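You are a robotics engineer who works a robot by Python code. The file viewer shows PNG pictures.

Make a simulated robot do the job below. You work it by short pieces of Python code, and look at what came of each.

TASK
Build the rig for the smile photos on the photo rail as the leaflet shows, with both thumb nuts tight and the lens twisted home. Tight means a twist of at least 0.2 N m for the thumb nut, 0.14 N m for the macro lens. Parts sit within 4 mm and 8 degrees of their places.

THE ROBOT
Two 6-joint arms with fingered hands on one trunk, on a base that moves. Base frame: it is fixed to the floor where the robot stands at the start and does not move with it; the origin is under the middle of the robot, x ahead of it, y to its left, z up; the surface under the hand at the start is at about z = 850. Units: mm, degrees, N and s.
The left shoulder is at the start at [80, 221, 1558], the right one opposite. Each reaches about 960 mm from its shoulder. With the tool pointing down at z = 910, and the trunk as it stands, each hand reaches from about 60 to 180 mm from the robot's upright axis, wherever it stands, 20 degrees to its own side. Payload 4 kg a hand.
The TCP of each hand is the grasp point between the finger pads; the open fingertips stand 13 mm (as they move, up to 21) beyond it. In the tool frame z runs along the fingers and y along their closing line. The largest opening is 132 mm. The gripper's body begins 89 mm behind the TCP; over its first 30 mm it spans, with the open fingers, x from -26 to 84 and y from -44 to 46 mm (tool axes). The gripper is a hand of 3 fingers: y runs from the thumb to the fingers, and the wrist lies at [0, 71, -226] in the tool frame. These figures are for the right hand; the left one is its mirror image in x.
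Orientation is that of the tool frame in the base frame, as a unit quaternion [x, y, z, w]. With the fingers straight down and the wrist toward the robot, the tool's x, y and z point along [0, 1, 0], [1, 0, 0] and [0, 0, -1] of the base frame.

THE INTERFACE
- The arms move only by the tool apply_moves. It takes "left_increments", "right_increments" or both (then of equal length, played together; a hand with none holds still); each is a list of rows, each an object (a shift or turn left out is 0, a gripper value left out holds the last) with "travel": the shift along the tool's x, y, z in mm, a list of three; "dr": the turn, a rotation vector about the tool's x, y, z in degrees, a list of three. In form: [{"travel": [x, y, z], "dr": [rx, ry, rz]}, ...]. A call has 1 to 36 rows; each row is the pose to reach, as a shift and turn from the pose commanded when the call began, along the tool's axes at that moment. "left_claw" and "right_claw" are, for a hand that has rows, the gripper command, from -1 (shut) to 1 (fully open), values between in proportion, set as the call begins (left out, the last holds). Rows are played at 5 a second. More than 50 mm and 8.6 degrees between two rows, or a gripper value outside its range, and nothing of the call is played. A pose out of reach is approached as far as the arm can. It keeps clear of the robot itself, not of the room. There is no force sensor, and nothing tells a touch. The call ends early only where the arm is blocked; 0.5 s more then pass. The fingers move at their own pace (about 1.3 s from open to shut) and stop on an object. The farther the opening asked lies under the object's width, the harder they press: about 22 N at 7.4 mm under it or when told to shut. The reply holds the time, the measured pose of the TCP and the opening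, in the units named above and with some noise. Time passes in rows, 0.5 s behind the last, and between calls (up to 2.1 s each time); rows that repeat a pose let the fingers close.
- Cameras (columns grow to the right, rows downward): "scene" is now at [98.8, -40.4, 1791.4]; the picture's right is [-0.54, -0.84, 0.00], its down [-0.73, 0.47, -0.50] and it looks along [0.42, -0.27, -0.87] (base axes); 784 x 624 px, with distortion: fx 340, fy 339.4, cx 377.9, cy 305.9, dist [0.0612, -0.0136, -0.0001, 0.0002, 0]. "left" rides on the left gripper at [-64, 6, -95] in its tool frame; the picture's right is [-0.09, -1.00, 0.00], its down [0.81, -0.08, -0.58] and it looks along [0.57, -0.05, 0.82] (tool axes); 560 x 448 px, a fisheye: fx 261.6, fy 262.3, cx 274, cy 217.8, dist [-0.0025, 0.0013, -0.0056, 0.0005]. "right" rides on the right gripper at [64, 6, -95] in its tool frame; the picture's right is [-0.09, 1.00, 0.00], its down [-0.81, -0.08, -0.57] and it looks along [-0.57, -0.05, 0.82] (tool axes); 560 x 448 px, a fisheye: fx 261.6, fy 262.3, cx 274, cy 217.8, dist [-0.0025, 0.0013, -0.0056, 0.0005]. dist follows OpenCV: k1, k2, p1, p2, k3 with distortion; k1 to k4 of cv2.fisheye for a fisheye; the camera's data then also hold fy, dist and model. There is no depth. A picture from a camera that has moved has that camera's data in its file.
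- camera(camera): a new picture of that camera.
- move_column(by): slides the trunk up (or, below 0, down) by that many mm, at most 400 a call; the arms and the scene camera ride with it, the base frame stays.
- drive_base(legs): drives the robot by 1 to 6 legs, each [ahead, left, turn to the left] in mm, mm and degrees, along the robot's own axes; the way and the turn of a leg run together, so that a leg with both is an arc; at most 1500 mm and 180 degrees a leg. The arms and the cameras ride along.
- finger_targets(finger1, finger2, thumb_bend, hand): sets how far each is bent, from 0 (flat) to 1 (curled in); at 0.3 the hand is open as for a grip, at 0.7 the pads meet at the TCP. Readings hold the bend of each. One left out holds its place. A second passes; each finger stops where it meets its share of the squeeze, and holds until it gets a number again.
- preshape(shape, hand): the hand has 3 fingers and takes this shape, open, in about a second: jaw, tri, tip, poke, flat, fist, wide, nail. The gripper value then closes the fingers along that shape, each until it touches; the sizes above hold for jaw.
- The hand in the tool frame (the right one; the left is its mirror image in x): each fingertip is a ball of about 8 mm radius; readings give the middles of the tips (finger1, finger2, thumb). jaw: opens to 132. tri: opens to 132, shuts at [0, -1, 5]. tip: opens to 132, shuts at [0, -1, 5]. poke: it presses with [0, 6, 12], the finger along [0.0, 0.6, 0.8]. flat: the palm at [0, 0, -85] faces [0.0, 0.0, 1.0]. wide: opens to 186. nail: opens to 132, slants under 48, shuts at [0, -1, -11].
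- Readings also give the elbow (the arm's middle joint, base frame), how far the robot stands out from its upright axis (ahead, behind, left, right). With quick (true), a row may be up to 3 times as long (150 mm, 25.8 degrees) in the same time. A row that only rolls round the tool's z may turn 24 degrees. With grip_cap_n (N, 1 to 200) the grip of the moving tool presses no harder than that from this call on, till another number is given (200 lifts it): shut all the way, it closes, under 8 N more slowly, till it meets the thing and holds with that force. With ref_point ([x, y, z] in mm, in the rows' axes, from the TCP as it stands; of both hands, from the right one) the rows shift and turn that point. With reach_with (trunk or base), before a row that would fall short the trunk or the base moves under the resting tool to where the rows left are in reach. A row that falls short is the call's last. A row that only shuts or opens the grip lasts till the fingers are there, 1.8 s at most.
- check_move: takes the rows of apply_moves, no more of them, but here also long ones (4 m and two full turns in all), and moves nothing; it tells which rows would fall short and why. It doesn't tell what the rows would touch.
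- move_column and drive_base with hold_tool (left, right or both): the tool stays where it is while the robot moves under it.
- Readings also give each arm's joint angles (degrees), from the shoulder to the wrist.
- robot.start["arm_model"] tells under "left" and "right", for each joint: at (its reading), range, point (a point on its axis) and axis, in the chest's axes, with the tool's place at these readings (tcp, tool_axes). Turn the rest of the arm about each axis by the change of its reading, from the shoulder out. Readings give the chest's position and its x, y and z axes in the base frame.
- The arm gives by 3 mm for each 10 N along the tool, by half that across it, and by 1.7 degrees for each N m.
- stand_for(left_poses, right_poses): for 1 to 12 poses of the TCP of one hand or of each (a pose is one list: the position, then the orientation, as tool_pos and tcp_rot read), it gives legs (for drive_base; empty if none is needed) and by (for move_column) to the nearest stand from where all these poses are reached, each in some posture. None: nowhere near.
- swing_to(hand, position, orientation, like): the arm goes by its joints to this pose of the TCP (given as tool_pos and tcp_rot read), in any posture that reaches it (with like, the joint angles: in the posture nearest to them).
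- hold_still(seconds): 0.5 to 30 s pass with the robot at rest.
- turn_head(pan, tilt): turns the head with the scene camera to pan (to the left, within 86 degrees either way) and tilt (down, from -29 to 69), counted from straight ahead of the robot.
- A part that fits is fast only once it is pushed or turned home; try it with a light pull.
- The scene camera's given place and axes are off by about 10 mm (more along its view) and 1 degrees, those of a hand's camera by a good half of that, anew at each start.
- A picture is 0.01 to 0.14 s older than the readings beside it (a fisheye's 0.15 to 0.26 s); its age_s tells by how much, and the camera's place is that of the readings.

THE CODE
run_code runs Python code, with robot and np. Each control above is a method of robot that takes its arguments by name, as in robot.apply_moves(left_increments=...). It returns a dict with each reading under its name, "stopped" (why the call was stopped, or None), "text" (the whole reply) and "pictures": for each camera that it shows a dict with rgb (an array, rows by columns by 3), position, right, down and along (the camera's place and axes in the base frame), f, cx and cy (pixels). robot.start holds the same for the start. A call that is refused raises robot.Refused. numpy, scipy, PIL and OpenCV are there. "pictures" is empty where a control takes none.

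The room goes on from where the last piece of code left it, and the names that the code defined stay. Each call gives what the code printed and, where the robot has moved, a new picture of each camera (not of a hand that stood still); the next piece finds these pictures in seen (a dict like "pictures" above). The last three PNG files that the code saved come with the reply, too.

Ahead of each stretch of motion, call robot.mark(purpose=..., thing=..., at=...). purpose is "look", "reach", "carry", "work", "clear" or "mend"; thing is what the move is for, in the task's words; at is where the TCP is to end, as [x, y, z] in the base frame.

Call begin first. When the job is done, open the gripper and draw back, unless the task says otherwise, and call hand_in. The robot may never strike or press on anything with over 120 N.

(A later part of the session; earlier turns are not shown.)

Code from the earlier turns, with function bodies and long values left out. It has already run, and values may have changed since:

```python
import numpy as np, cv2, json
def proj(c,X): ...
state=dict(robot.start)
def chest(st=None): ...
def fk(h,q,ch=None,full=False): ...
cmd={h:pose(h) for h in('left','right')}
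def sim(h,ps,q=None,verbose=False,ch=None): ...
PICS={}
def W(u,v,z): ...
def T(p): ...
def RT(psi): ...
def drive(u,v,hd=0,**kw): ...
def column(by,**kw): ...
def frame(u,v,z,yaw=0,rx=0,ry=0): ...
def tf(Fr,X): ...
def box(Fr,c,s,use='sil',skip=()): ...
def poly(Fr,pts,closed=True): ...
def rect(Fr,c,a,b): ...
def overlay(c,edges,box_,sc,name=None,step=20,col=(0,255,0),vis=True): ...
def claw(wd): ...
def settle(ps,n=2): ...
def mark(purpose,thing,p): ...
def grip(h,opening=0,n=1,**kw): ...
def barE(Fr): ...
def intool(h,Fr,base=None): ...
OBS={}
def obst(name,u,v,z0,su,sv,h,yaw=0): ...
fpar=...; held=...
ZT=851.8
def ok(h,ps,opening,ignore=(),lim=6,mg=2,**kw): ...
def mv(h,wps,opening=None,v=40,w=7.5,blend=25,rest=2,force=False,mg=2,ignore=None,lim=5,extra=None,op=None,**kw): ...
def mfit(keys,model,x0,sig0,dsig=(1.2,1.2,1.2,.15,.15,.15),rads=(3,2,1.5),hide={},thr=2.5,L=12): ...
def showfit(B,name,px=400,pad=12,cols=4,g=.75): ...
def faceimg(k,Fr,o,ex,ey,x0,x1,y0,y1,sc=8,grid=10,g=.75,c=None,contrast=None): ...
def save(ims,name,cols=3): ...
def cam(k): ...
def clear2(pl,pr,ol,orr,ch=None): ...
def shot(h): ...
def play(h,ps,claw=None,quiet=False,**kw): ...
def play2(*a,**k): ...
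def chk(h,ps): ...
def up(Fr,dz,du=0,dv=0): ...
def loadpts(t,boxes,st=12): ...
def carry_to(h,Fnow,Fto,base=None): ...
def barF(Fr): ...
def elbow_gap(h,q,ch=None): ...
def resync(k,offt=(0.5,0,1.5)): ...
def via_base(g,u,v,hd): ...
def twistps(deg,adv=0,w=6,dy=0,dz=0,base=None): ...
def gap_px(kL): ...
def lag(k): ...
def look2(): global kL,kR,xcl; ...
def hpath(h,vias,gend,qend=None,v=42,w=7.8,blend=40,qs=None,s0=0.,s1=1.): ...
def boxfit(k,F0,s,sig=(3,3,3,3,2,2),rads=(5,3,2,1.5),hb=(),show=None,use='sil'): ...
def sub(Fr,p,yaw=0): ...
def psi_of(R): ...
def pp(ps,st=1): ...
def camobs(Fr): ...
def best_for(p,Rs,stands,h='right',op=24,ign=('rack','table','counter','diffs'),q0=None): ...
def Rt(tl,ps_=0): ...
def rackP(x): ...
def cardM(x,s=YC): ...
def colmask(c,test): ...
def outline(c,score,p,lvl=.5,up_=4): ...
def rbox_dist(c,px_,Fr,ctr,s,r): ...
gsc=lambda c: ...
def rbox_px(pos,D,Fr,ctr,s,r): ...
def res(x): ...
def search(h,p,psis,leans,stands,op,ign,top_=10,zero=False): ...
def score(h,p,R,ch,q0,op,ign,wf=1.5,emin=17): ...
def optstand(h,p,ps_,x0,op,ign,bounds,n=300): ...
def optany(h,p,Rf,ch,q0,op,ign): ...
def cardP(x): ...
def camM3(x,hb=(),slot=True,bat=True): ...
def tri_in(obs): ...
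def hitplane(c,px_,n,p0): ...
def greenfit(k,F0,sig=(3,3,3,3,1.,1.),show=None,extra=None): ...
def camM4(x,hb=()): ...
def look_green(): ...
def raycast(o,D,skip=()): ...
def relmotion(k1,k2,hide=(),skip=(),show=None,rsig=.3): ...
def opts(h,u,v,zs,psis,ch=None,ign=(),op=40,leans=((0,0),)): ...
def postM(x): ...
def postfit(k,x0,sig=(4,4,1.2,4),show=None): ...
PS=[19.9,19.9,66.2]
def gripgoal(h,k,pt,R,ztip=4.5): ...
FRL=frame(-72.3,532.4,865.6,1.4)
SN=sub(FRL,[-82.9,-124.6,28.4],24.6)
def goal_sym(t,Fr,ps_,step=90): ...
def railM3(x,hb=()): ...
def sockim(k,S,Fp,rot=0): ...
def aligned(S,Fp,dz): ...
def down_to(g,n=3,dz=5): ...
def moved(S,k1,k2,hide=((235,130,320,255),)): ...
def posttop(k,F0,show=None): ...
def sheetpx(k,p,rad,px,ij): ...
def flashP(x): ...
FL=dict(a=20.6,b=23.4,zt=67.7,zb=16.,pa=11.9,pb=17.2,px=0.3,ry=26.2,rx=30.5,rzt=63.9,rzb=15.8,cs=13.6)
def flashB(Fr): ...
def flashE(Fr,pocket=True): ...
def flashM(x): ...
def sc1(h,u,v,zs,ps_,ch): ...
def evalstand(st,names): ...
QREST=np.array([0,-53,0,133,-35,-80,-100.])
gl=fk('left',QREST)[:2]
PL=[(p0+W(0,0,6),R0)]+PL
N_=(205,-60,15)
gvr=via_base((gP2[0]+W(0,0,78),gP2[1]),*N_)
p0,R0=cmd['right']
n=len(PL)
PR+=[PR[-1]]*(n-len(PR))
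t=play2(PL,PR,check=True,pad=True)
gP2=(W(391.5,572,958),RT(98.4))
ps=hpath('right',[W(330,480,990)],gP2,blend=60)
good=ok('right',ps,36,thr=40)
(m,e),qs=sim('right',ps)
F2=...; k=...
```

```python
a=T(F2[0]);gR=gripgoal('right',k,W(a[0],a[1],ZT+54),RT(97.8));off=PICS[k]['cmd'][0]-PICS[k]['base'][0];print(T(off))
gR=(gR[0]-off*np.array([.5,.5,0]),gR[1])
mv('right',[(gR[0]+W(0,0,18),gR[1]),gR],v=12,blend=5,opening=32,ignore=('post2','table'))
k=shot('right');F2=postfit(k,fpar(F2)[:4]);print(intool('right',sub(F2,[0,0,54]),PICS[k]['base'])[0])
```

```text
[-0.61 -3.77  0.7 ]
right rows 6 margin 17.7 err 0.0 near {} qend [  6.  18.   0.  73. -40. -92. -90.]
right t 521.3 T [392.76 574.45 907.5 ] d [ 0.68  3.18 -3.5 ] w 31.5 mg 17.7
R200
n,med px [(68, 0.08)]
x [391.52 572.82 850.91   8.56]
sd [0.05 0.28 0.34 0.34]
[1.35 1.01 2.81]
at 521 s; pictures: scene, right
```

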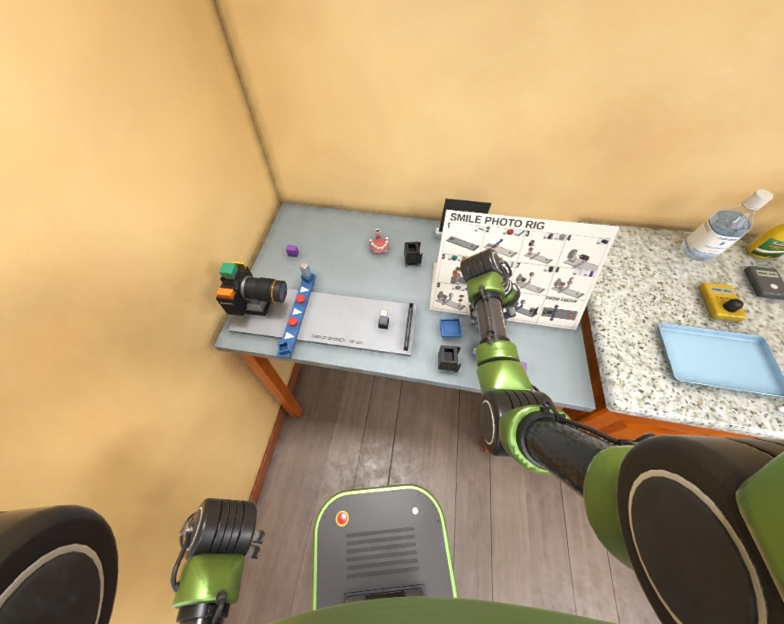

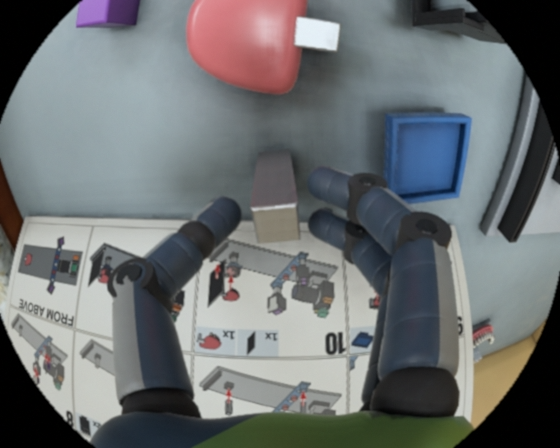

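```python
p,R=cmd['right'];play('right',[(p+R@np.array([.9,.4,0]),R)]*4,-1,grip_cap_n=9);print(state['right_fingertips'])
k=shot('right');F2,t2=boxfit(k,F2,PS,sig=(1.5,1.5,1,3,2,2))
OBS.pop('post2');ex2=loadpts(t2,[([0,0,33],PS)])
gR,aR=goal_sym(t2,up(SN,15),206);p0,R0=cmd['right']
ps=hpath('right',[p0+W(-3,-2,55),W(250,520,1005),W(60,450,1005),gR[0]+W(18,4,24)],gR,blend=40,s0=.04,s1=.97);ps=[(p0+W(0,0,7),R0)]+ps
good=ok('right',ps,17,thr=35,extra=ex2,ignore=('table',));print(good);(m,e),qs=sim('right',ps);print(min(elbow_gap('right',q) for q in qs));pp(ps,2)
```

```text
right t 523.1 pos [ 416.1 -555.3  909.4] d_cmd [ 1.5  -1.32 -1.6 ] rot_err [0.02 0.23 0.12] w 16.7 stopped None q [  6.1  17.9   0.   74.  -40.  -92.2 -90.6]
[[11.7, 15.2, 4.9], [-11.7, 16.5, 5.4], [0.1, -17.1, 3.1]]
R201
n,med px [(43, 0.11)]
x [ 2.34 -3.18  0.34 -0.18 -4.49 -0.88]
sd [0.27 0.34 0.7  0.83 0.55 0.29]
pose [394.31 570.02 851.25   8.38  -4.49  -0.89] in hand [ 2.66 -1.27 57.88]
right rows 18 margin 17.5 err 0.0 near {('ujaw', 'fin'): (27, 0), ('ujaw', 'load'): (28, 2), ('tray', 'load'): (35, 3), ('bsockN', 'load'): (15, 17), ('lens', 'fin'): (33, 17), ('bar', 'load'): (35, 17)} qend [ -46.   33.    0.   60.  -21.  -60. -138.]
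True
34.133476458318555
0 [392. 570. 918.] [ 0.  0. -1.] 97.8
2 [384. 567. 959.] [-0.01 -0.01 -1.  ] 102.4
4 [315. 542. 987.] [-0.04 -0.03 -1.  ] 117.5
6 [ 240.  516. 1004.] [-0.06 -0.05 -1.  ] 132.6
8 [ 164.  488. 1005.] [-0.06 -0.07 -1.  ] 147.8
10 [  88.  460. 1005.] [-0.06 -0.08 -1.  ] 163.0
12 [   9.  439. 1001.] [-0.05 -0.08 -1.  ] 178.0
14 [-71. 423. 995.] [-0.05 -0.06 -1.  ] -167.3
16 [-143.  408.  977.] [-0.06 -0.05 -1.  ] -154.5
at 523 s; pictures: scene, right
```

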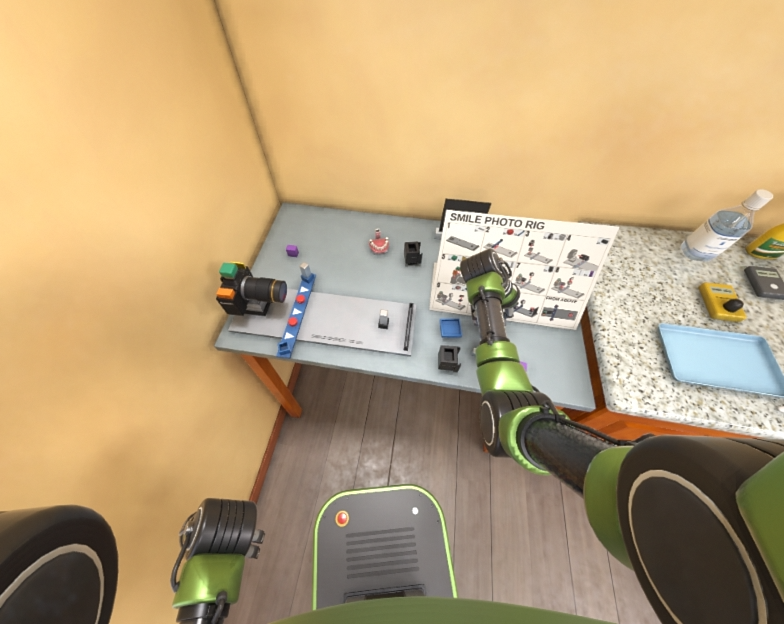

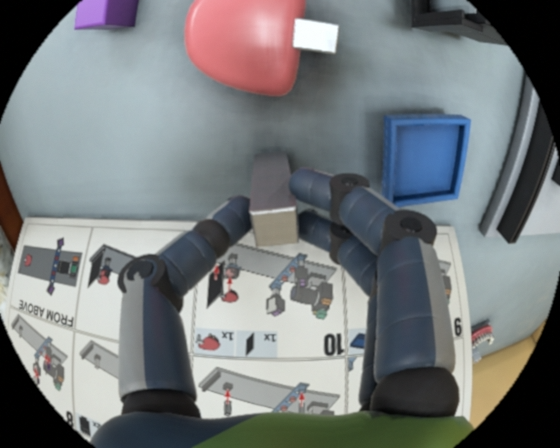

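```python
Fa=postfit(k,[391.8,572.8,851,8.5],show='a.png')
F2,t2=boxfit(k,Fa,PS,sig=(1,1,.5,2,1,1),rads=(2,1.5),show='b.png')
```

```text
n,med px [(26, 0.18)]
x [392.78 573.74 851.79  10.45]
sd [0.14 0.87 0.98 0.97]
n,med px [(36, 0.23)]
x [ 0.32 -0.57  0.17  0.49 -0.48 -0.3 ]
sd [0.16 0.52 0.46 0.89 0.55 0.23]
pose [393.2  573.24 851.95  10.94  -0.48  -0.29] in hand [-0.68 -0.6  57.17]
at 523 s; pictures: a.png, b.png
```

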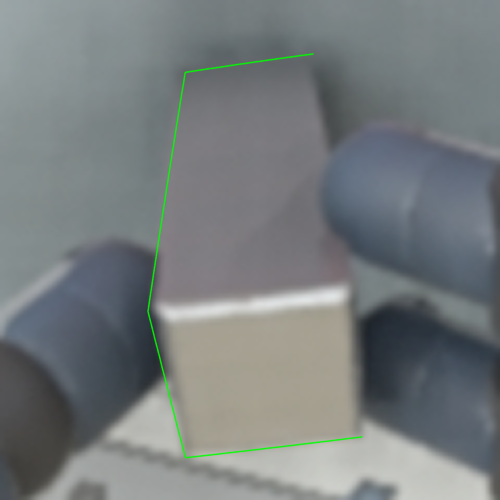

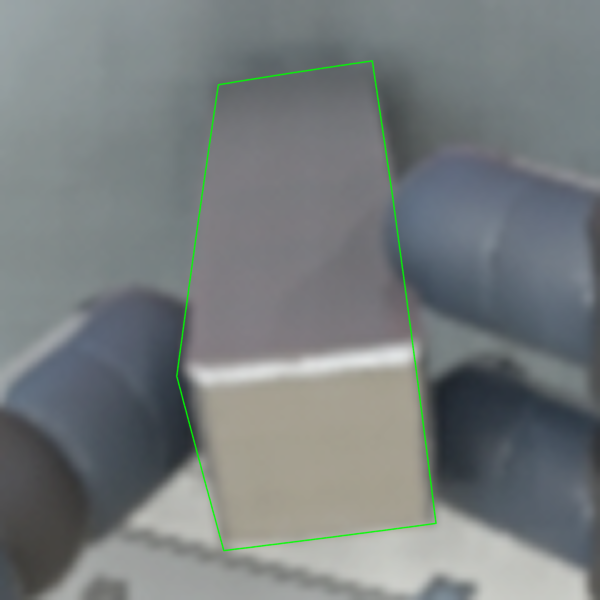

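```python
t2=intool('right',frame(392.6,573.3,851.8,8.4),PICS[k]['base']);ex2=loadpts(t2,[([0,0,33],PS)])
gR,aR=goal_sym(t2,up(SN,17),206);p0,R0=cmd['right']
ps=hpath('right',[p0+W(-3,-2,55),W(250,520,1005),W(60,450,1005),gR[0]+W(18,4,24)],gR,blend=40,s0=.04,s1=.97);ps=[(p0+W(0,0,7),R0)]+ps
good=ok('right',ps,17,thr=35,extra=ex2,ignore=('table',))
if good and chk('right',ps).startswith('every row'):
    mark('carry','third grey post',gR[0]+W(0,0,-35))
    play('right',settle(ps,2));k=shot('right')
    F2,t2b=boxfit(k,held(k,t2),PS,sig=(1.5,1.5,.5,2,2,2),show='a.png')
    save(sockim(k,SN,F2),'b.png')
```

```text
right rows 18 margin 17.2 err 0.0 near {('ujaw', 'fin'): (27, 0), ('ujaw', 'load'): (30, 2), ('bsockN', 'load'): (17, 17)} qend [ -48.   34.    0.   58.  -26.  -61. -137.]
every row is in reach
right fingertips at the last pose, as now bent (base frame): [[421.0, -1.0, 961.0], [418.0, 22.0, 961.0], [452.0, 14.0, 963.0]]
right t 528.5 pos [434.6  13.4 966.7] d_cmd [ 1.37  0.1  -1.62] rot_err [ 0.06 -0.23 -0.24] w 16.4 stopped None q [ -47.6   33.8    0.    58.7  -26.5  -61.4 -136.5]
R202
n,med px [(52, 0.11)]
x [ 0.88 -1.71  0.49 -1.73 -1.75 -0.23]
sd [0.19 0.18 0.41 0.57 0.29 0.21]
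pose [-151.72  409.    909.36  114.16   -1.73   -0.4 ] in hand [ 0.89 -0.92 56.84]
at 529 s; pictures: scene, right, a.png, b.png
```

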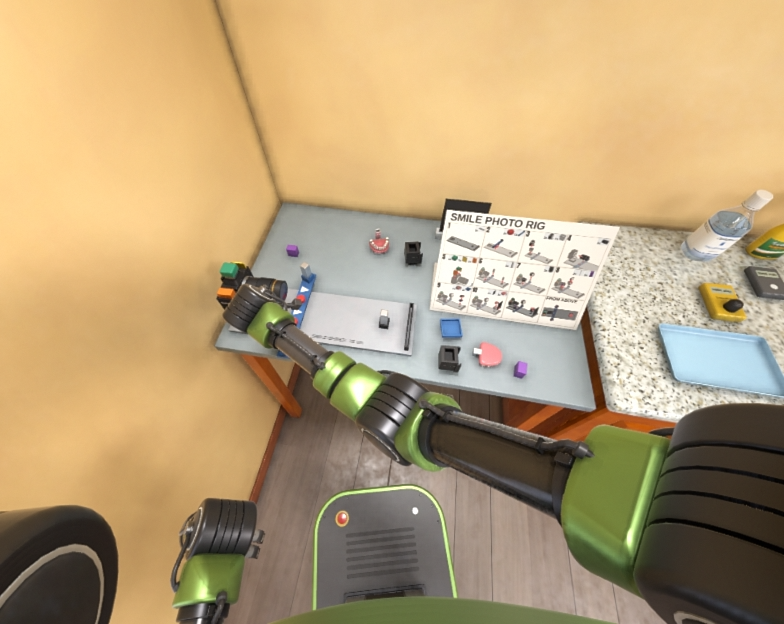

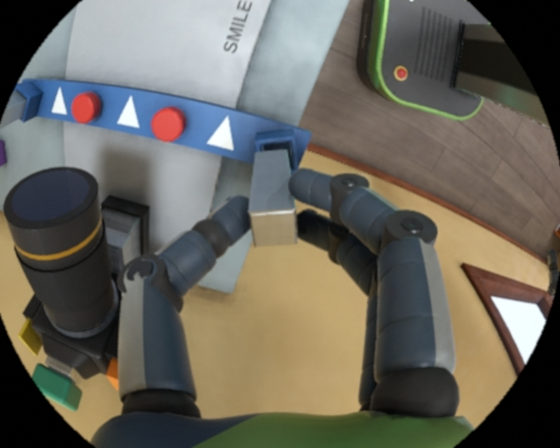

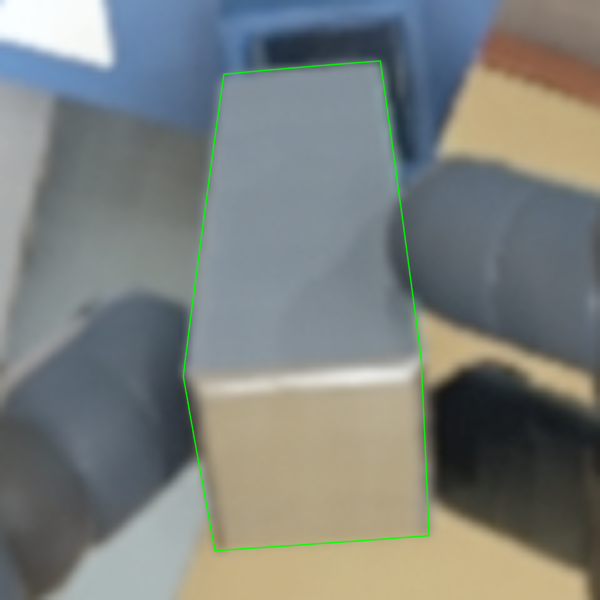

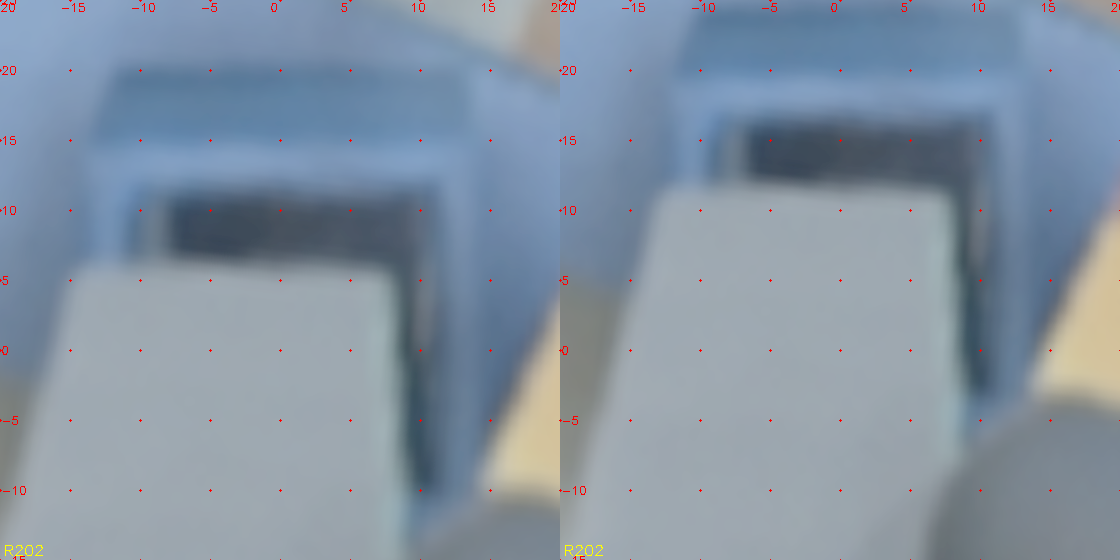

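```python
def barM(x,hb=()):
    Fr=frame(*x);Eb=barE(barF(Fr));Bx=list(hb)+[(Fr,[-82.9,s*40,16],[22,22,17]) for s in(-1,1)]+[(sub(Fr,[-82.9,s*124.6,18],-s*24.6),[0,0,0],[27,27,19.5]) for s in(-1,1)]
    return Eb[:12]+Eb[32:41]+poly(Fr,[[60,-83.95,0],[-55,-83.95,0]],False),Bx
x,B=mfit([k],lambda x:barM(x,[(F2,[0,0,33],np.array(PS)+1)]),fpar(FRL),[4,4,2,1,.3,.3],dsig=(),rads=(4,3,2,1.5));showfit(B,'a.png',800)
SNk=sub(frame(*x),[-82.9,-124.6,28.4],24.6);print(fpar(SNk));save(sockim(k,SNk,F2),'b.png');print(SNk[1].T@(F2[0]-SNk[0]))
```

```text
n,med px [(277, 0.15)]
x [-72.06 532.45 864.97   1.49  -0.18   0.15]
sd [0.07 0.11 0.44 0.05 0.11 0.27]
[-151.62  405.82  893.97   26.09   -0.1     0.21]
[ 1.25  2.87 15.4 ]
at 529 s; pictures: a.png, b.png
```

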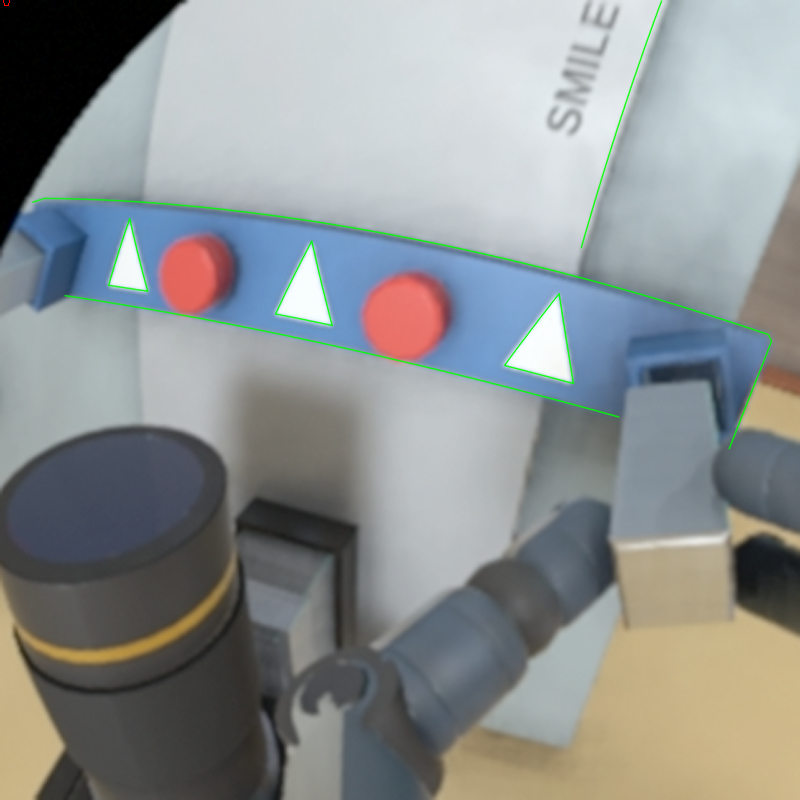

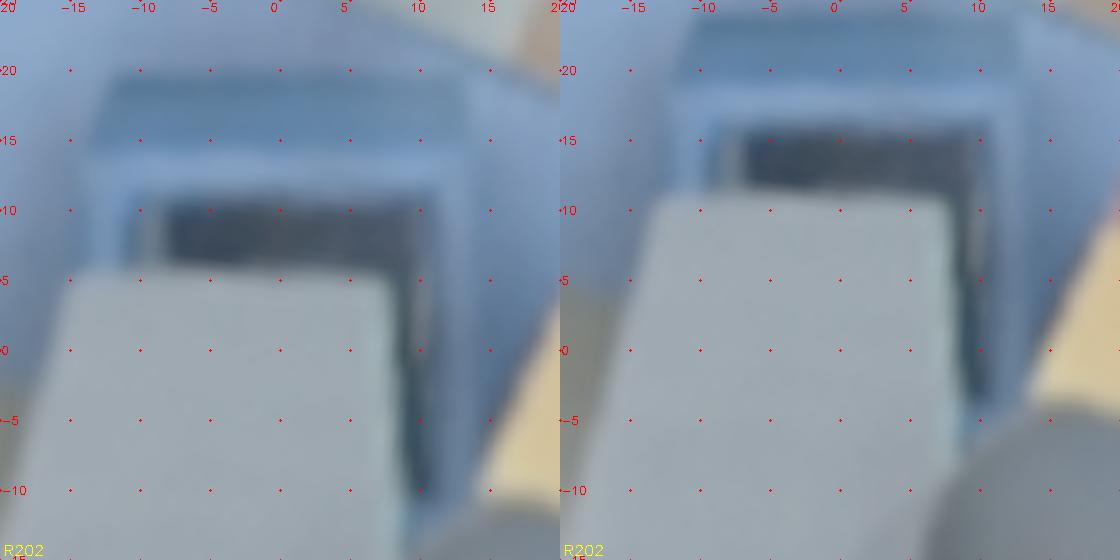

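```python
SNk=sub(SNk,[0.3,0,0]);gR=carry_to('right',F2,aligned(SNk,F2,3.5));print(T(gR[0]-cmd['right'][0]))
play('right',settle(down_to(gR,3,7),2))
k0=k;k=shot('right');F2,t2b=boxfit(k,held(k,t2b),PS,sig=(.5,.8,.3,1,1,1))
x,B=mfit([k],lambda x:barM(x,[(F2,[0,0,33],np.array(PS)+1)]),x,[4,4,2,1,.3,.3],dsig=(),rads=(4,3,2,1.5))
SNk=sub(sub(frame(*x),[-82.9,-124.6,28.4],24.6),[.3,0,0]);save(sockim(k,SNk,F2),'b.png');print(SNk[1].T@(F2[0]-SNk[0]))
```

```text
[  1.89  -1.89 -11.87]
right t 529.7 pos [432.4  11.7 953.2] d_cmd [ 1.56 -0.42 -3.25] rot_err [-0.21  0.07 -0.05] w 16.4 stopped None q [ -46.9   32.7    0.    58.4  -23.8  -58.5 -138.4]
R203
n,med px [(51, 0.1)]
x [ 0.09  0.1   0.2  -0.15  0.27 -0.2 ]
sd [0.17 0.16 0.27 0.48 0.22 0.18]
pose [-150.86  406.13  896.63  116.04    0.15   -0.02] in hand [ 0.79 -1.01 56.64]
n,med px [(274, 0.12)]
x [-71.94 533.48 864.82   1.54  -0.1    0.18]
sd [0.07 0.1  0.41 0.05 0.1  0.26]
[-0.11 -0.79  2.93]
at 530 s; pictures: scene, right, b.png
```

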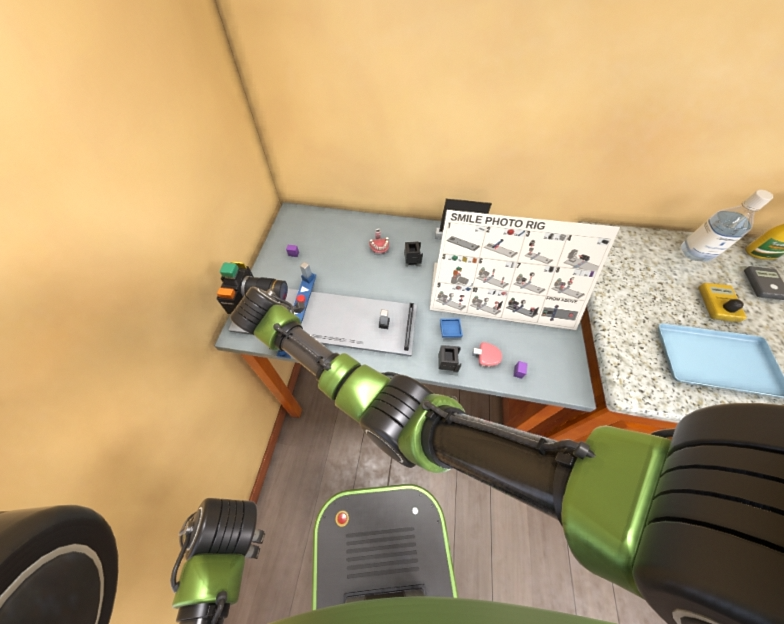

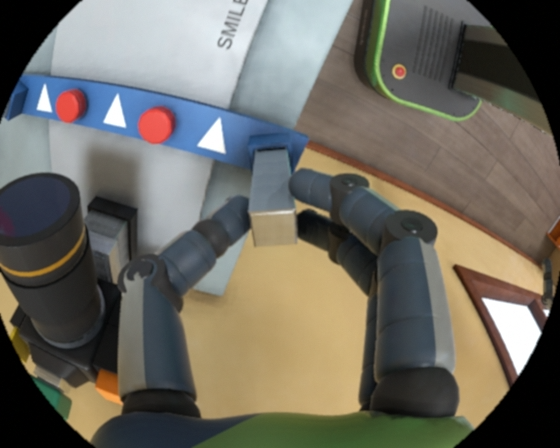

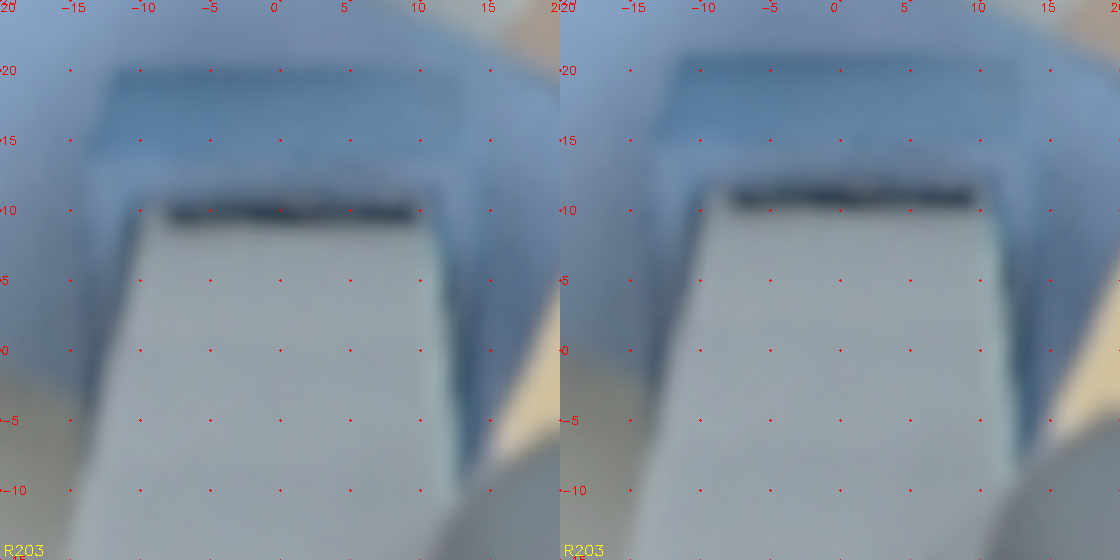

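```python
d=SNk[1]@np.array([0.1,0.5,0]);p,R=cmd['right']
play('right',[(p+d+W(0,0,z),R) for z in(-1.5,-4,-7,-11,-16,-20.5,-20.5)])
k=shot('right');F2=posttop(k,held(k,t2b))
x,B=mfit([k],lambda x:barM(x,[(F2,[0,0,33],np.array(PS)+1)]),x,[4,4,2,1,.3,.3],dsig=(),rads=(4,3,2,1.5))
SNk=sub(sub(frame(*x),[-82.9,-124.6,28.4],24.6),[.3,0,0]);print(SNk[1].T@(F2[0]-SNk[0]))
if (SNk[1].T@(F2[0]-SNk[0]))[2]<-13:
    mark('clear','third grey post',cmd['right'][0]+W(0,0,40));grip('right',36,2)
    k=shot('right');F2=posttop(k,F2,'a.png')
    x,B=mfit([k],lambda x:barM(x,[(F2,[0,0,33],np.array(PS)+1)]),x,[4,4,2,1,.3,.3],dsig=(),rads=(4,3,2,1.5))
    SNk=sub(sub(frame(*x),[-82.9,-124.6,28.4],24.6),[.3,0,0]);print(SNk[1].T@(F2[0]-SNk[0]),fpar(F2))
```

```text
right t 531.2 pos [432.7  10.5 934.1] d_cmd [ 1.36 -1.58 -1.85] rot_err [-0.21  0.07 -0.05] w 16.4 stopped None q [ -46.8   33.3    0.    54.1  -24.8  -55.1 -136.6]
R204
n,med px [(27, 0.07)]
x [ 0.19 -0.05 -0.04  0.09 -0.11 -0.19]
sd [0.51 0.84 0.83 0.7  0.96 0.45]
n,med px [(241, 0.1)]
x [-72.17 532.97 863.21   1.57  -0.17   0.01]
sd [0.07 0.09 0.4  0.05 0.09 0.24]
[  0.48  -0.37 -14.77]
right t 532.5 pos [432.7  10.6 934.3] d_cmd [ 1.36 -1.48 -1.65] rot_err [-0.21  0.07 -0.05] w 35.2 stopped None q [ -46.9   33.3    0.    54.1  -24.8  -55.1 -136.6]
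   T [-148.77  406.46  934.3 ] tips [[12.1, 26.1, 5.3], [-12.2, 26.0, 5.6], [0.5, -26.9, 3.6]]
R205
n,med px [(63, 0.11)]
x [-0.17 -0.25 -0.54 -0.98  0.02  0.23]
sd [0.26 0.72 0.32 0.42 0.79 0.25]
n,med px [(252, 0.11)]
x [-72.3  532.9  866.01   1.58  -0.22   0.  ]
sd [0.06 0.08 0.38 0.04 0.08 0.24]
[  0.87  -0.51 -18.22] [-150.46  406.16  876.68  115.14    0.09    0.03]
at 533 s; pictures: scene, right, a.png
```

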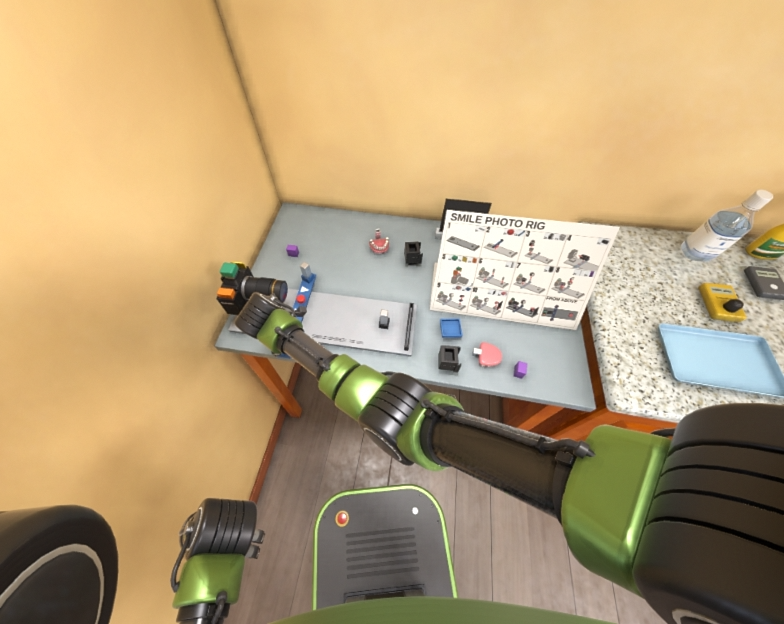

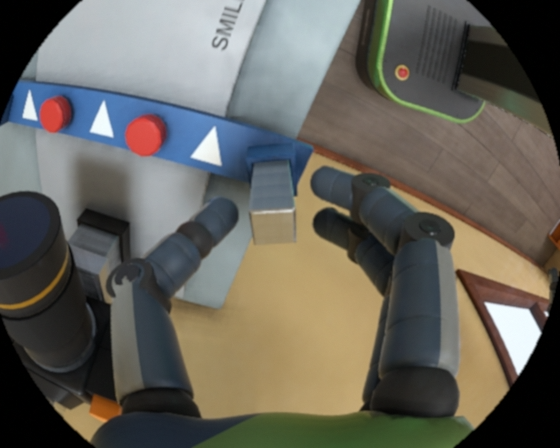

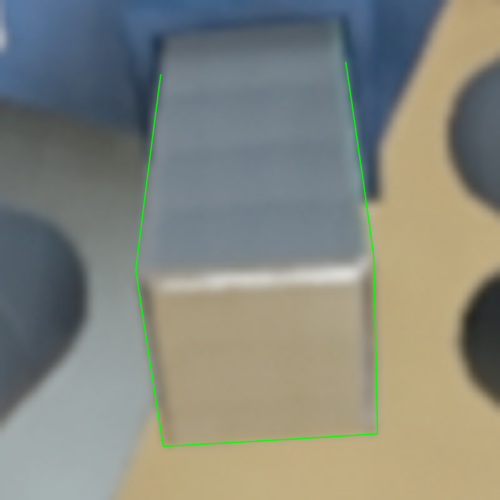

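```python
PNtop=SNk[1].T@(tf(F2,np.array([0,0,66.2]))-SNk[0]);print(PNtop);FRLn=frame(*x)
obst('postN',-151,406.2,875,*PS,26)
g=(W(294,448,965),RT(181));p0,R0=cmd['right']
ps=hpath('right',[p0+W(0,0,48),W(80,430,990),W(270,446,985)],g,blend=35,s0=.08);ps=[(p0+W(0,0,7),R0)]+ps
good=ok('right',ps,(36,62),thr=35,lim=5);(m,e),qs=sim('right',ps);print(min(elbow_gap('right',q) for q in qs))
if good and chk('right',ps).startswith('every row'):
    mark('reach','flash head',W(294,448,908))
    play('right',settle(ps,2),claw(62));k=shot('right')
    x,B=mfit([k],lambda x:flashE(frame(*x)),[294,448,ZT,1],[6,6,1.5,6],dsig=(),rads=(9,6,4,3,2,1.5));showfit(B,'a.png',700,g=.5)
```

```text
[ 0.85 -0.71 47.98]
right rows 15 margin 10.1 err 0.0 near {('lens', 'fin'): (32, 1), ('postN', 'fin'): (16, 0), ('flash2', 'fin'): (34, 14)} qend [  -4.   -8.    0.  114.  -12.  -68. -162.]
26.606658752302636
every row is in reach
right fingertips at the last pose, as now bent (base frame): [[303.0, -427.0, 958.0], [310.0, -404.0, 957.0], [357.0, -431.0, 959.0]]
right t 536.7 pos [ 330.8 -421.8  962.6] d_cmd [ 0.71  0.31 -2.4 ] rot_err [-0.23  0.12 -0.12] w 61.3 stopped None q [  -3.9   -8.6    0.   114.7  -12.4  -68.  -161.5]
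R206
n,med px [(118, 0.15)]
x [291.93 446.44 855.68   4.57]
sd [0.13 0.04 0.21 0.16]
at 537 s; pictures: scene, right, a.png
```

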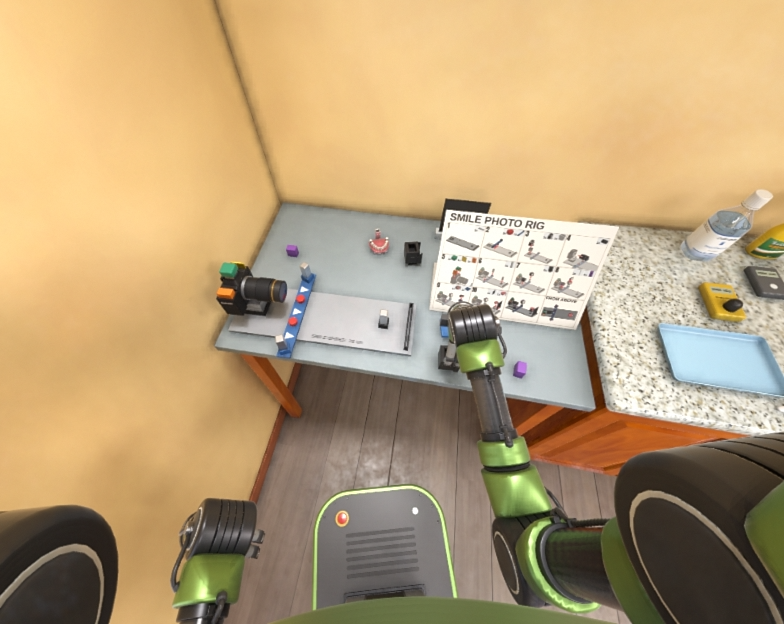

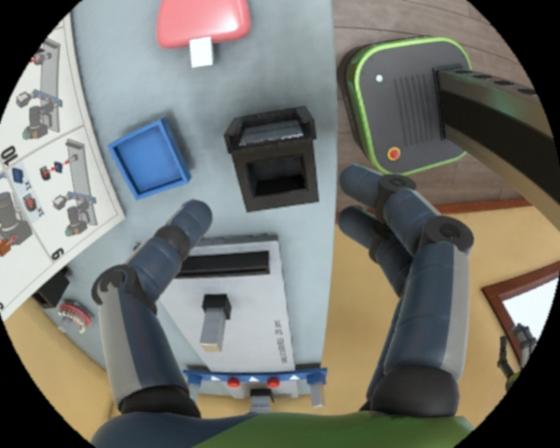

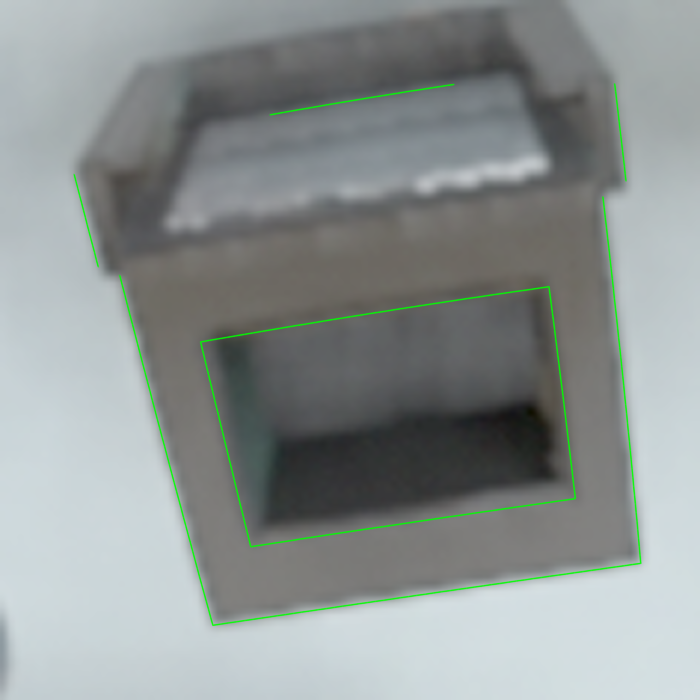

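```python
def flashE(Fr,pocket=True,g=None):
    g=g or FL;a,b,zt,zb,rx,ry,rt,rb=[g[n] for n in('a','b','zt','zb','rx','ry','rzt','rzb')]
    B=[(Fr,[0,0,(zt+zb)/2],[2*a,2*b,zt-zb]),(Fr,[0,0,zb/2],[2*g['cs'],2*g['cs'],zb]),(Fr,[(a+rx)/2,0,rb+1.5],[rx-a,2*ry,3])]+[(Fr,[(a+rx)/2,s*(ry-4),(rt+rb)/2],[rx-a,8,rt-rb]) for s in(-1,1)]
    E=box(*B[0],'sil')+box(*B[1],'sil')
    if pocket:E+=rect(Fr,[g['px'],0,zt],2*g['pa'],2*g['pb'])
    for j in(3,4):E+=[e for e in box(*B[j],'sil') if abs((Fr[1].T@((e[0]+e[1])/2-Fr[0]))[1])>ry-1]
    E+=[e for e in box(*B[2],'sil') if abs((Fr[1].T@((e[0]+e[1])/2-Fr[0]))[1])<1 and (Fr[1].T@((e[0]+e[1])/2-Fr[0]))[0]>rx-1 and (Fr[1].T@((e[0]+e[1])/2-Fr[0]))[2]<rb+1]
    return E,B
nm=['a','b','zt','zb','pa','pb','px','ry','rx','rzt','rzb','cs']
def fm(x):
    g=dict(zip(nm,x[6:]));E1,B1=flashE(frame(x[0],x[1],ZT,x[2]),g=g);E2,B2=flashE(frame(x[3],x[4],ZT,x[5]),g=g);return E1+E2,B1+B2
x0=[291.9,446.4,4.6,155.4,801,14]+[20.6,23.4,71,18.5,11.9,17.2,.3,26.2,30.5,67,18.5,13.6]
xx,B=mfit([k,'R9','R10','R12','L168','R200'],fm,x0,[4,4,3,4,4,3]+[1.5,1.5,3,3,1,1,.5,1.5,2,3,3,1.5],dsig=(1.5,1.5,1.5,.15,.15,.15),rads=(4,3,2,1.5))
print(dict(zip(nm,xx[6:].round(1))))
Fs=[frame(xx[0],xx[1],ZT,xx[2]),frame(xx[3],xx[4],ZT,xx[5])];g=dict(zip(nm,xx[6:]))
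def showone(c,Fr,E,rad=50,px=420):
    uv=proj(c,np.array([tf(Fr,np.array([3,0,40.]))]))[0];r_=int(rad*262/np.linalg.norm(c['position']-Fr[0]-[0,0,40]));b=np.clip(np.r_[uv-r_,uv+r_].astype(int),0,[559,447,559,447]);c=dict(c);c['rgb']=(255*(c['rgb']/255.)**.55).astype(np.uint8)
    return overlay(c,E,tuple(b),px/(2*r_),None,step=1000)
save([showone(B[i][0],Fs[j],B[i][1]) for i,j in((0,0),(1,1),(2,1),(3,1),(4,0),(5,0))],'a.png',3)
```

```text
n,med px [(225, 0.15), (169, 0.12), (255, 0.13), (182, 0.12), (118, 0.18), (33, 0.08)]
x [293.94 447.4    4.72 154.94 800.53  14.02  21.91  23.52  70.89  19.59  11.83  17.28   0.49  26.47  29.5   65.21  20.31  13.54]
sd [0.81 0.76 0.14 0.73 0.79 0.11 0.17 0.09 0.62 0.71 0.06 0.07 0.17 0.11 0.24 0.65 0.83 0.35]
view shifts {'R206': [0.9, 0.5, -0.3], 'R9': [-0.4, -0.7, -0.8], 'R10': [0.1, 1.0, 1.0], 'R12': [-0.1, -1.2, -0.7], 'L168': [0.5, 0.5, 2.3], 'R200': [-1.2, -0.2, 1.4]}
{'a': np.float64(21.9), 'b': np.float64(23.5), 'zt': np.float64(70.9), 'zb': np.float64(19.6), 'pa': np.float64(11.8), 'pb': np.float64(17.3), 'px': np.float64(0.5), 'ry': np.float64(26.5), 'rx': np.float64(29.5), 'rzt': np.float64(65.2), 'rzb': np.float64(20.3), 'cs': np.float64(13.5)}
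at 537 s; pictures: a.png
```

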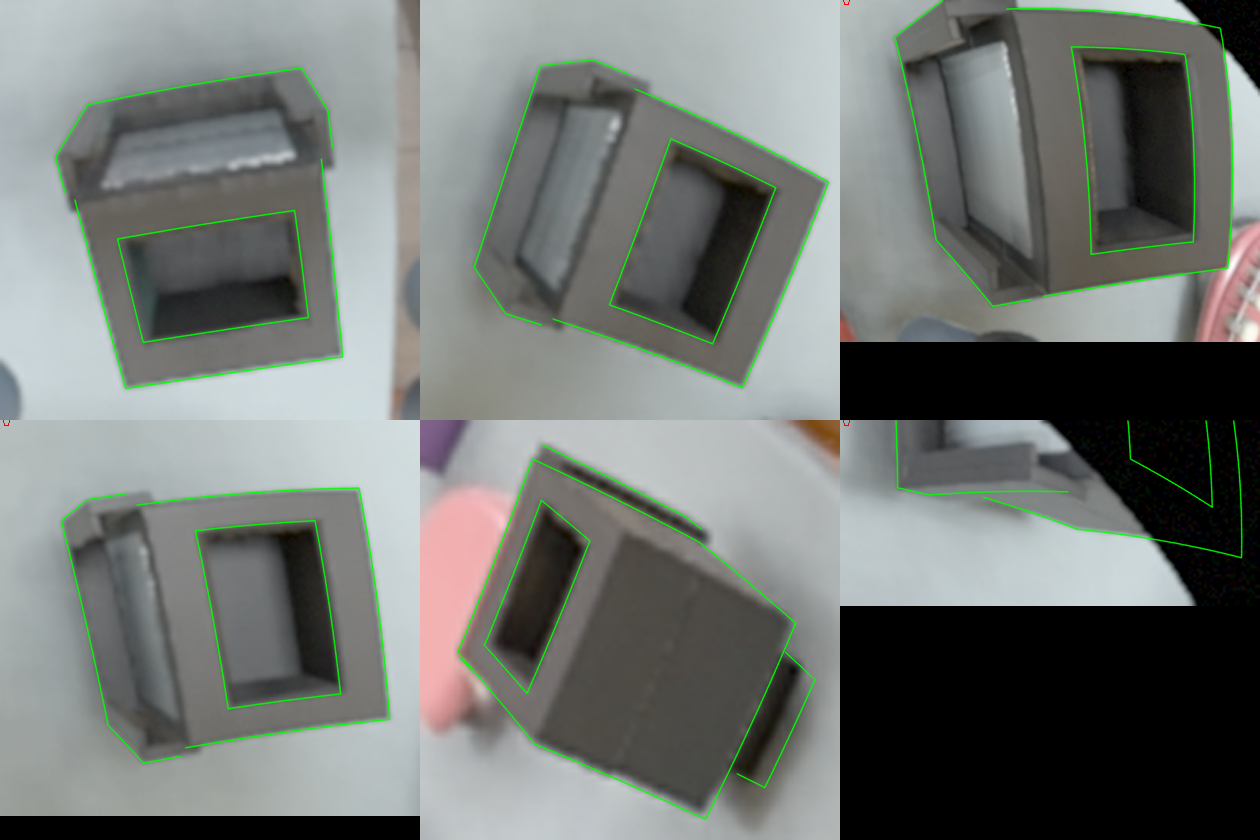

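```python
FL.update({n:float(v) for n,v in g.items()});FL.update(a=22.3,px=0,rx=29.0)
Fs=[sub(F_,[.5,0,0]) for F_ in Fs]
ims=[]
for k_,j in(('R187',1),('R189',1),('R195',1),('R197',0),('R0',1),('L3',1)):
    c=cam(k_);side=np.sign((Fs[j][1].T@(c['position']-Fs[j][0]))[1])
    ims.append(np.hstack([faceimg(k_,Fs[j],[0,side*yy,0],[1,0,0],[0,0,1],-35,38,-8,45,sc=5,grid=10,g=.5) for yy in(23.5,13.5)]))
save(ims,'a.png',2)
```

```text
at 537 s; pictures: a.png
```

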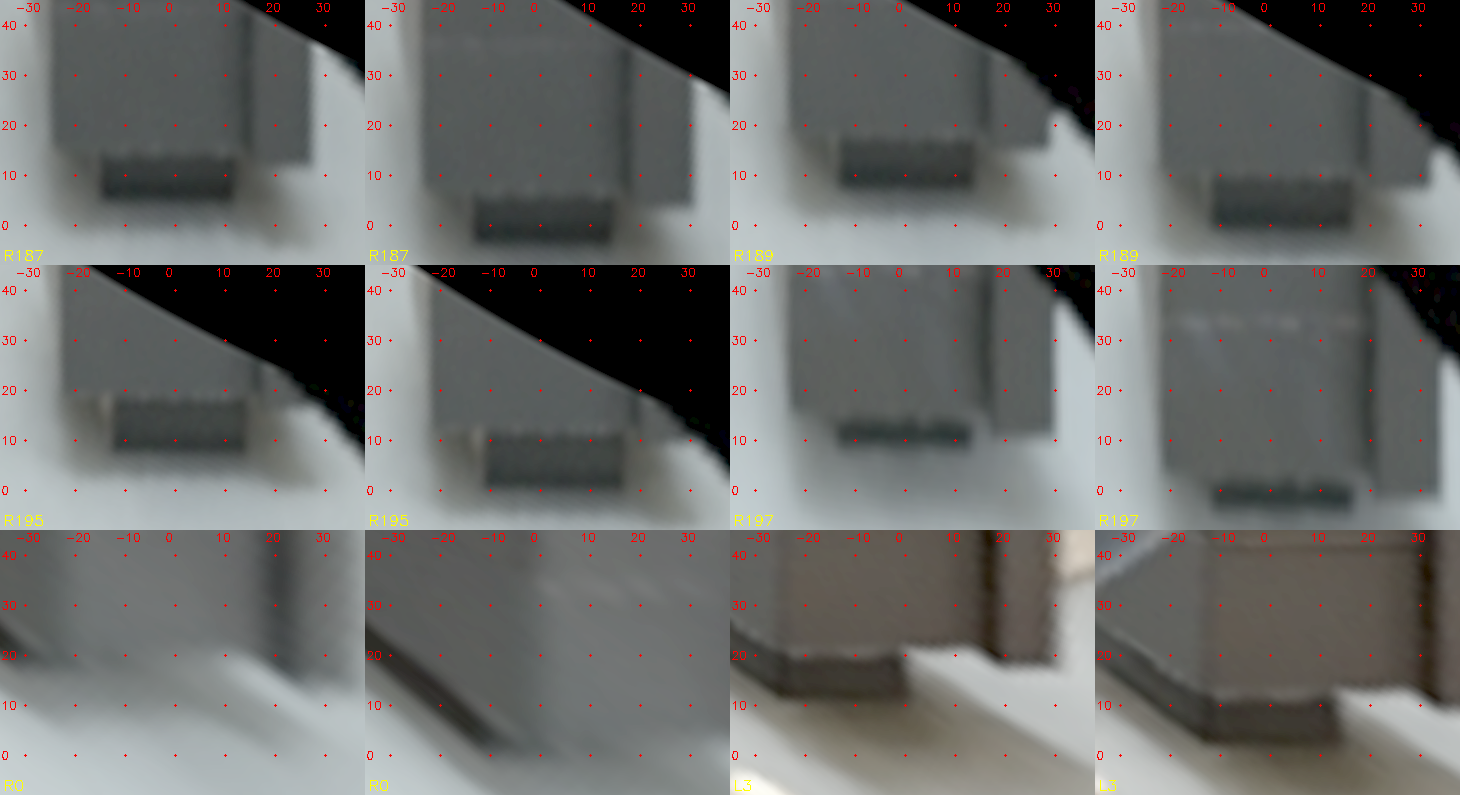

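```python
def flashE(Fr,pocket=True,g=None):
    g=g or FL;a,b,zt,zb,rx,ry,rt,rb,r0,cx=[g[n] for n in('a','b','zt','zb','rx','ry','rzt','rzb','r0','cx')]
    B=[(Fr,[0,0,(zt+zb)/2],[2*a,2*b,zt-zb]),(Fr,[cx,0,zb/2],[2*g['cs'],2*g['cs'],zb]),(Fr,[(r0+rx)/2,0,rb+1.5],[rx-r0,2*ry,3])]+[(Fr,[(r0+rx)/2,s*(ry-4),(rt+rb)/2],[rx-r0,8,rt-rb]) for s in(-1,1)]
    E=box(*B[0],'sil')+box(*B[1],'sil');mid=lambda e:Fr[1].T@((e[0]+e[1])/2-Fr[0])
    if pocket:E+=rect(Fr,[g['px'],0,zt],2*g['pa'],2*g['pb'])
    for j in(3,4):E+=[e for e in box(*B[j],'sil') if abs(mid(e)[1])>ry-1]
    E+=[e for e in box(*B[2],'sil') if abs(mid(e)[1])<1 and mid(e)[0]>rx-1 and mid(e)[2]<rb+1]
    return E,B
nm=['a','b','zt','zb','pa','pb','px','ry','rx','rzt','rzb','cs','r0','cx']
x0=[294.4,447.4,4.7,155.4,800.6,14]+[22.3,23.5,70.9,19,11.8,17.3,0,26.5,29,65.2,19.5,13.8,17.5,2.5]
kk=[k,'R9','R10','R12','L168','R187','R195','R197','L3','R189']
xx,B=mfit(kk,fm,x0,[4,4,3,4,4,3]+[1.5,1.5,3,3,1,1,1.5,1.5,2,3,3,1.,2,2],dsig=(2.5,2.5,2.5,.2,.2,.2),rads=(4,3,2,1.5),L=8)
g=dict(zip(nm,xx[6:]));print({a:round(float(b),1) for a,b in g.items()})
Fs=[frame(xx[0],xx[1],ZT,xx[2]),frame(xx[3],xx[4],ZT,xx[5])]
save([showone(B[i][0],Fs[j],B[i][1],rad=55,px=400) for i,j in((0,0),(3,1),(4,0),(5,1),(6,1),(7,0),(8,1),(9,1))],'a.png',4)
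```

```text
n,med px [(233, 0.15), (170, 0.1), (256, 0.13), (180, 0.13), (118, 0.2), (36, 0.11), (18, 0.16), (39, 0.1), (48, 0.14), (25, 0.16)]
x [293.92 446.11   4.76 154.78 799.63  14.04  22.12  23.63  69.74  18.32  11.87  17.36   0.4   26.62  29.49  63.87  18.47  14.    18.06   3.25]
sd [1.06 1.14 0.16 0.88 0.98 0.13 0.25 0.1  0.37 0.27 0.06 0.08 0.24 0.11 0.28 0.4  0.34 0.18 0.77 0.32]
view shifts {'R206': [0.9, -0.7, -0.8], 'R9': [-0.3, -1.4, -1.2], 'R10': [0.1, 0.2, 0.1], 'R12': [0.0, -2.0, -1.1], 'L168': [-0.7, -0.4, 2.3], 'R187': [1.2, 1.9, 1.7], 'R195': [-1.5, 1.4, 2.0], 'R197': [0.5, 1.2, 0.9], 'L3': [0.2, 0.1, -0.1], 'R189': [0.0, 0.6, 0.1]}
{'a': 22.1, 'b': 23.6, 'zt': 69.7, 'zb': 18.3, 'pa': 11.9, 'pb': 17.4, 'px': 0.4, 'ry': 26.6, 'rx': 29.5, 'rzt': 63.9, 'rzb': 18.5, 'cs': 14.0, 'r0': 18.1, 'cx': 3.3}
at 537 s; pictures: a.png
```

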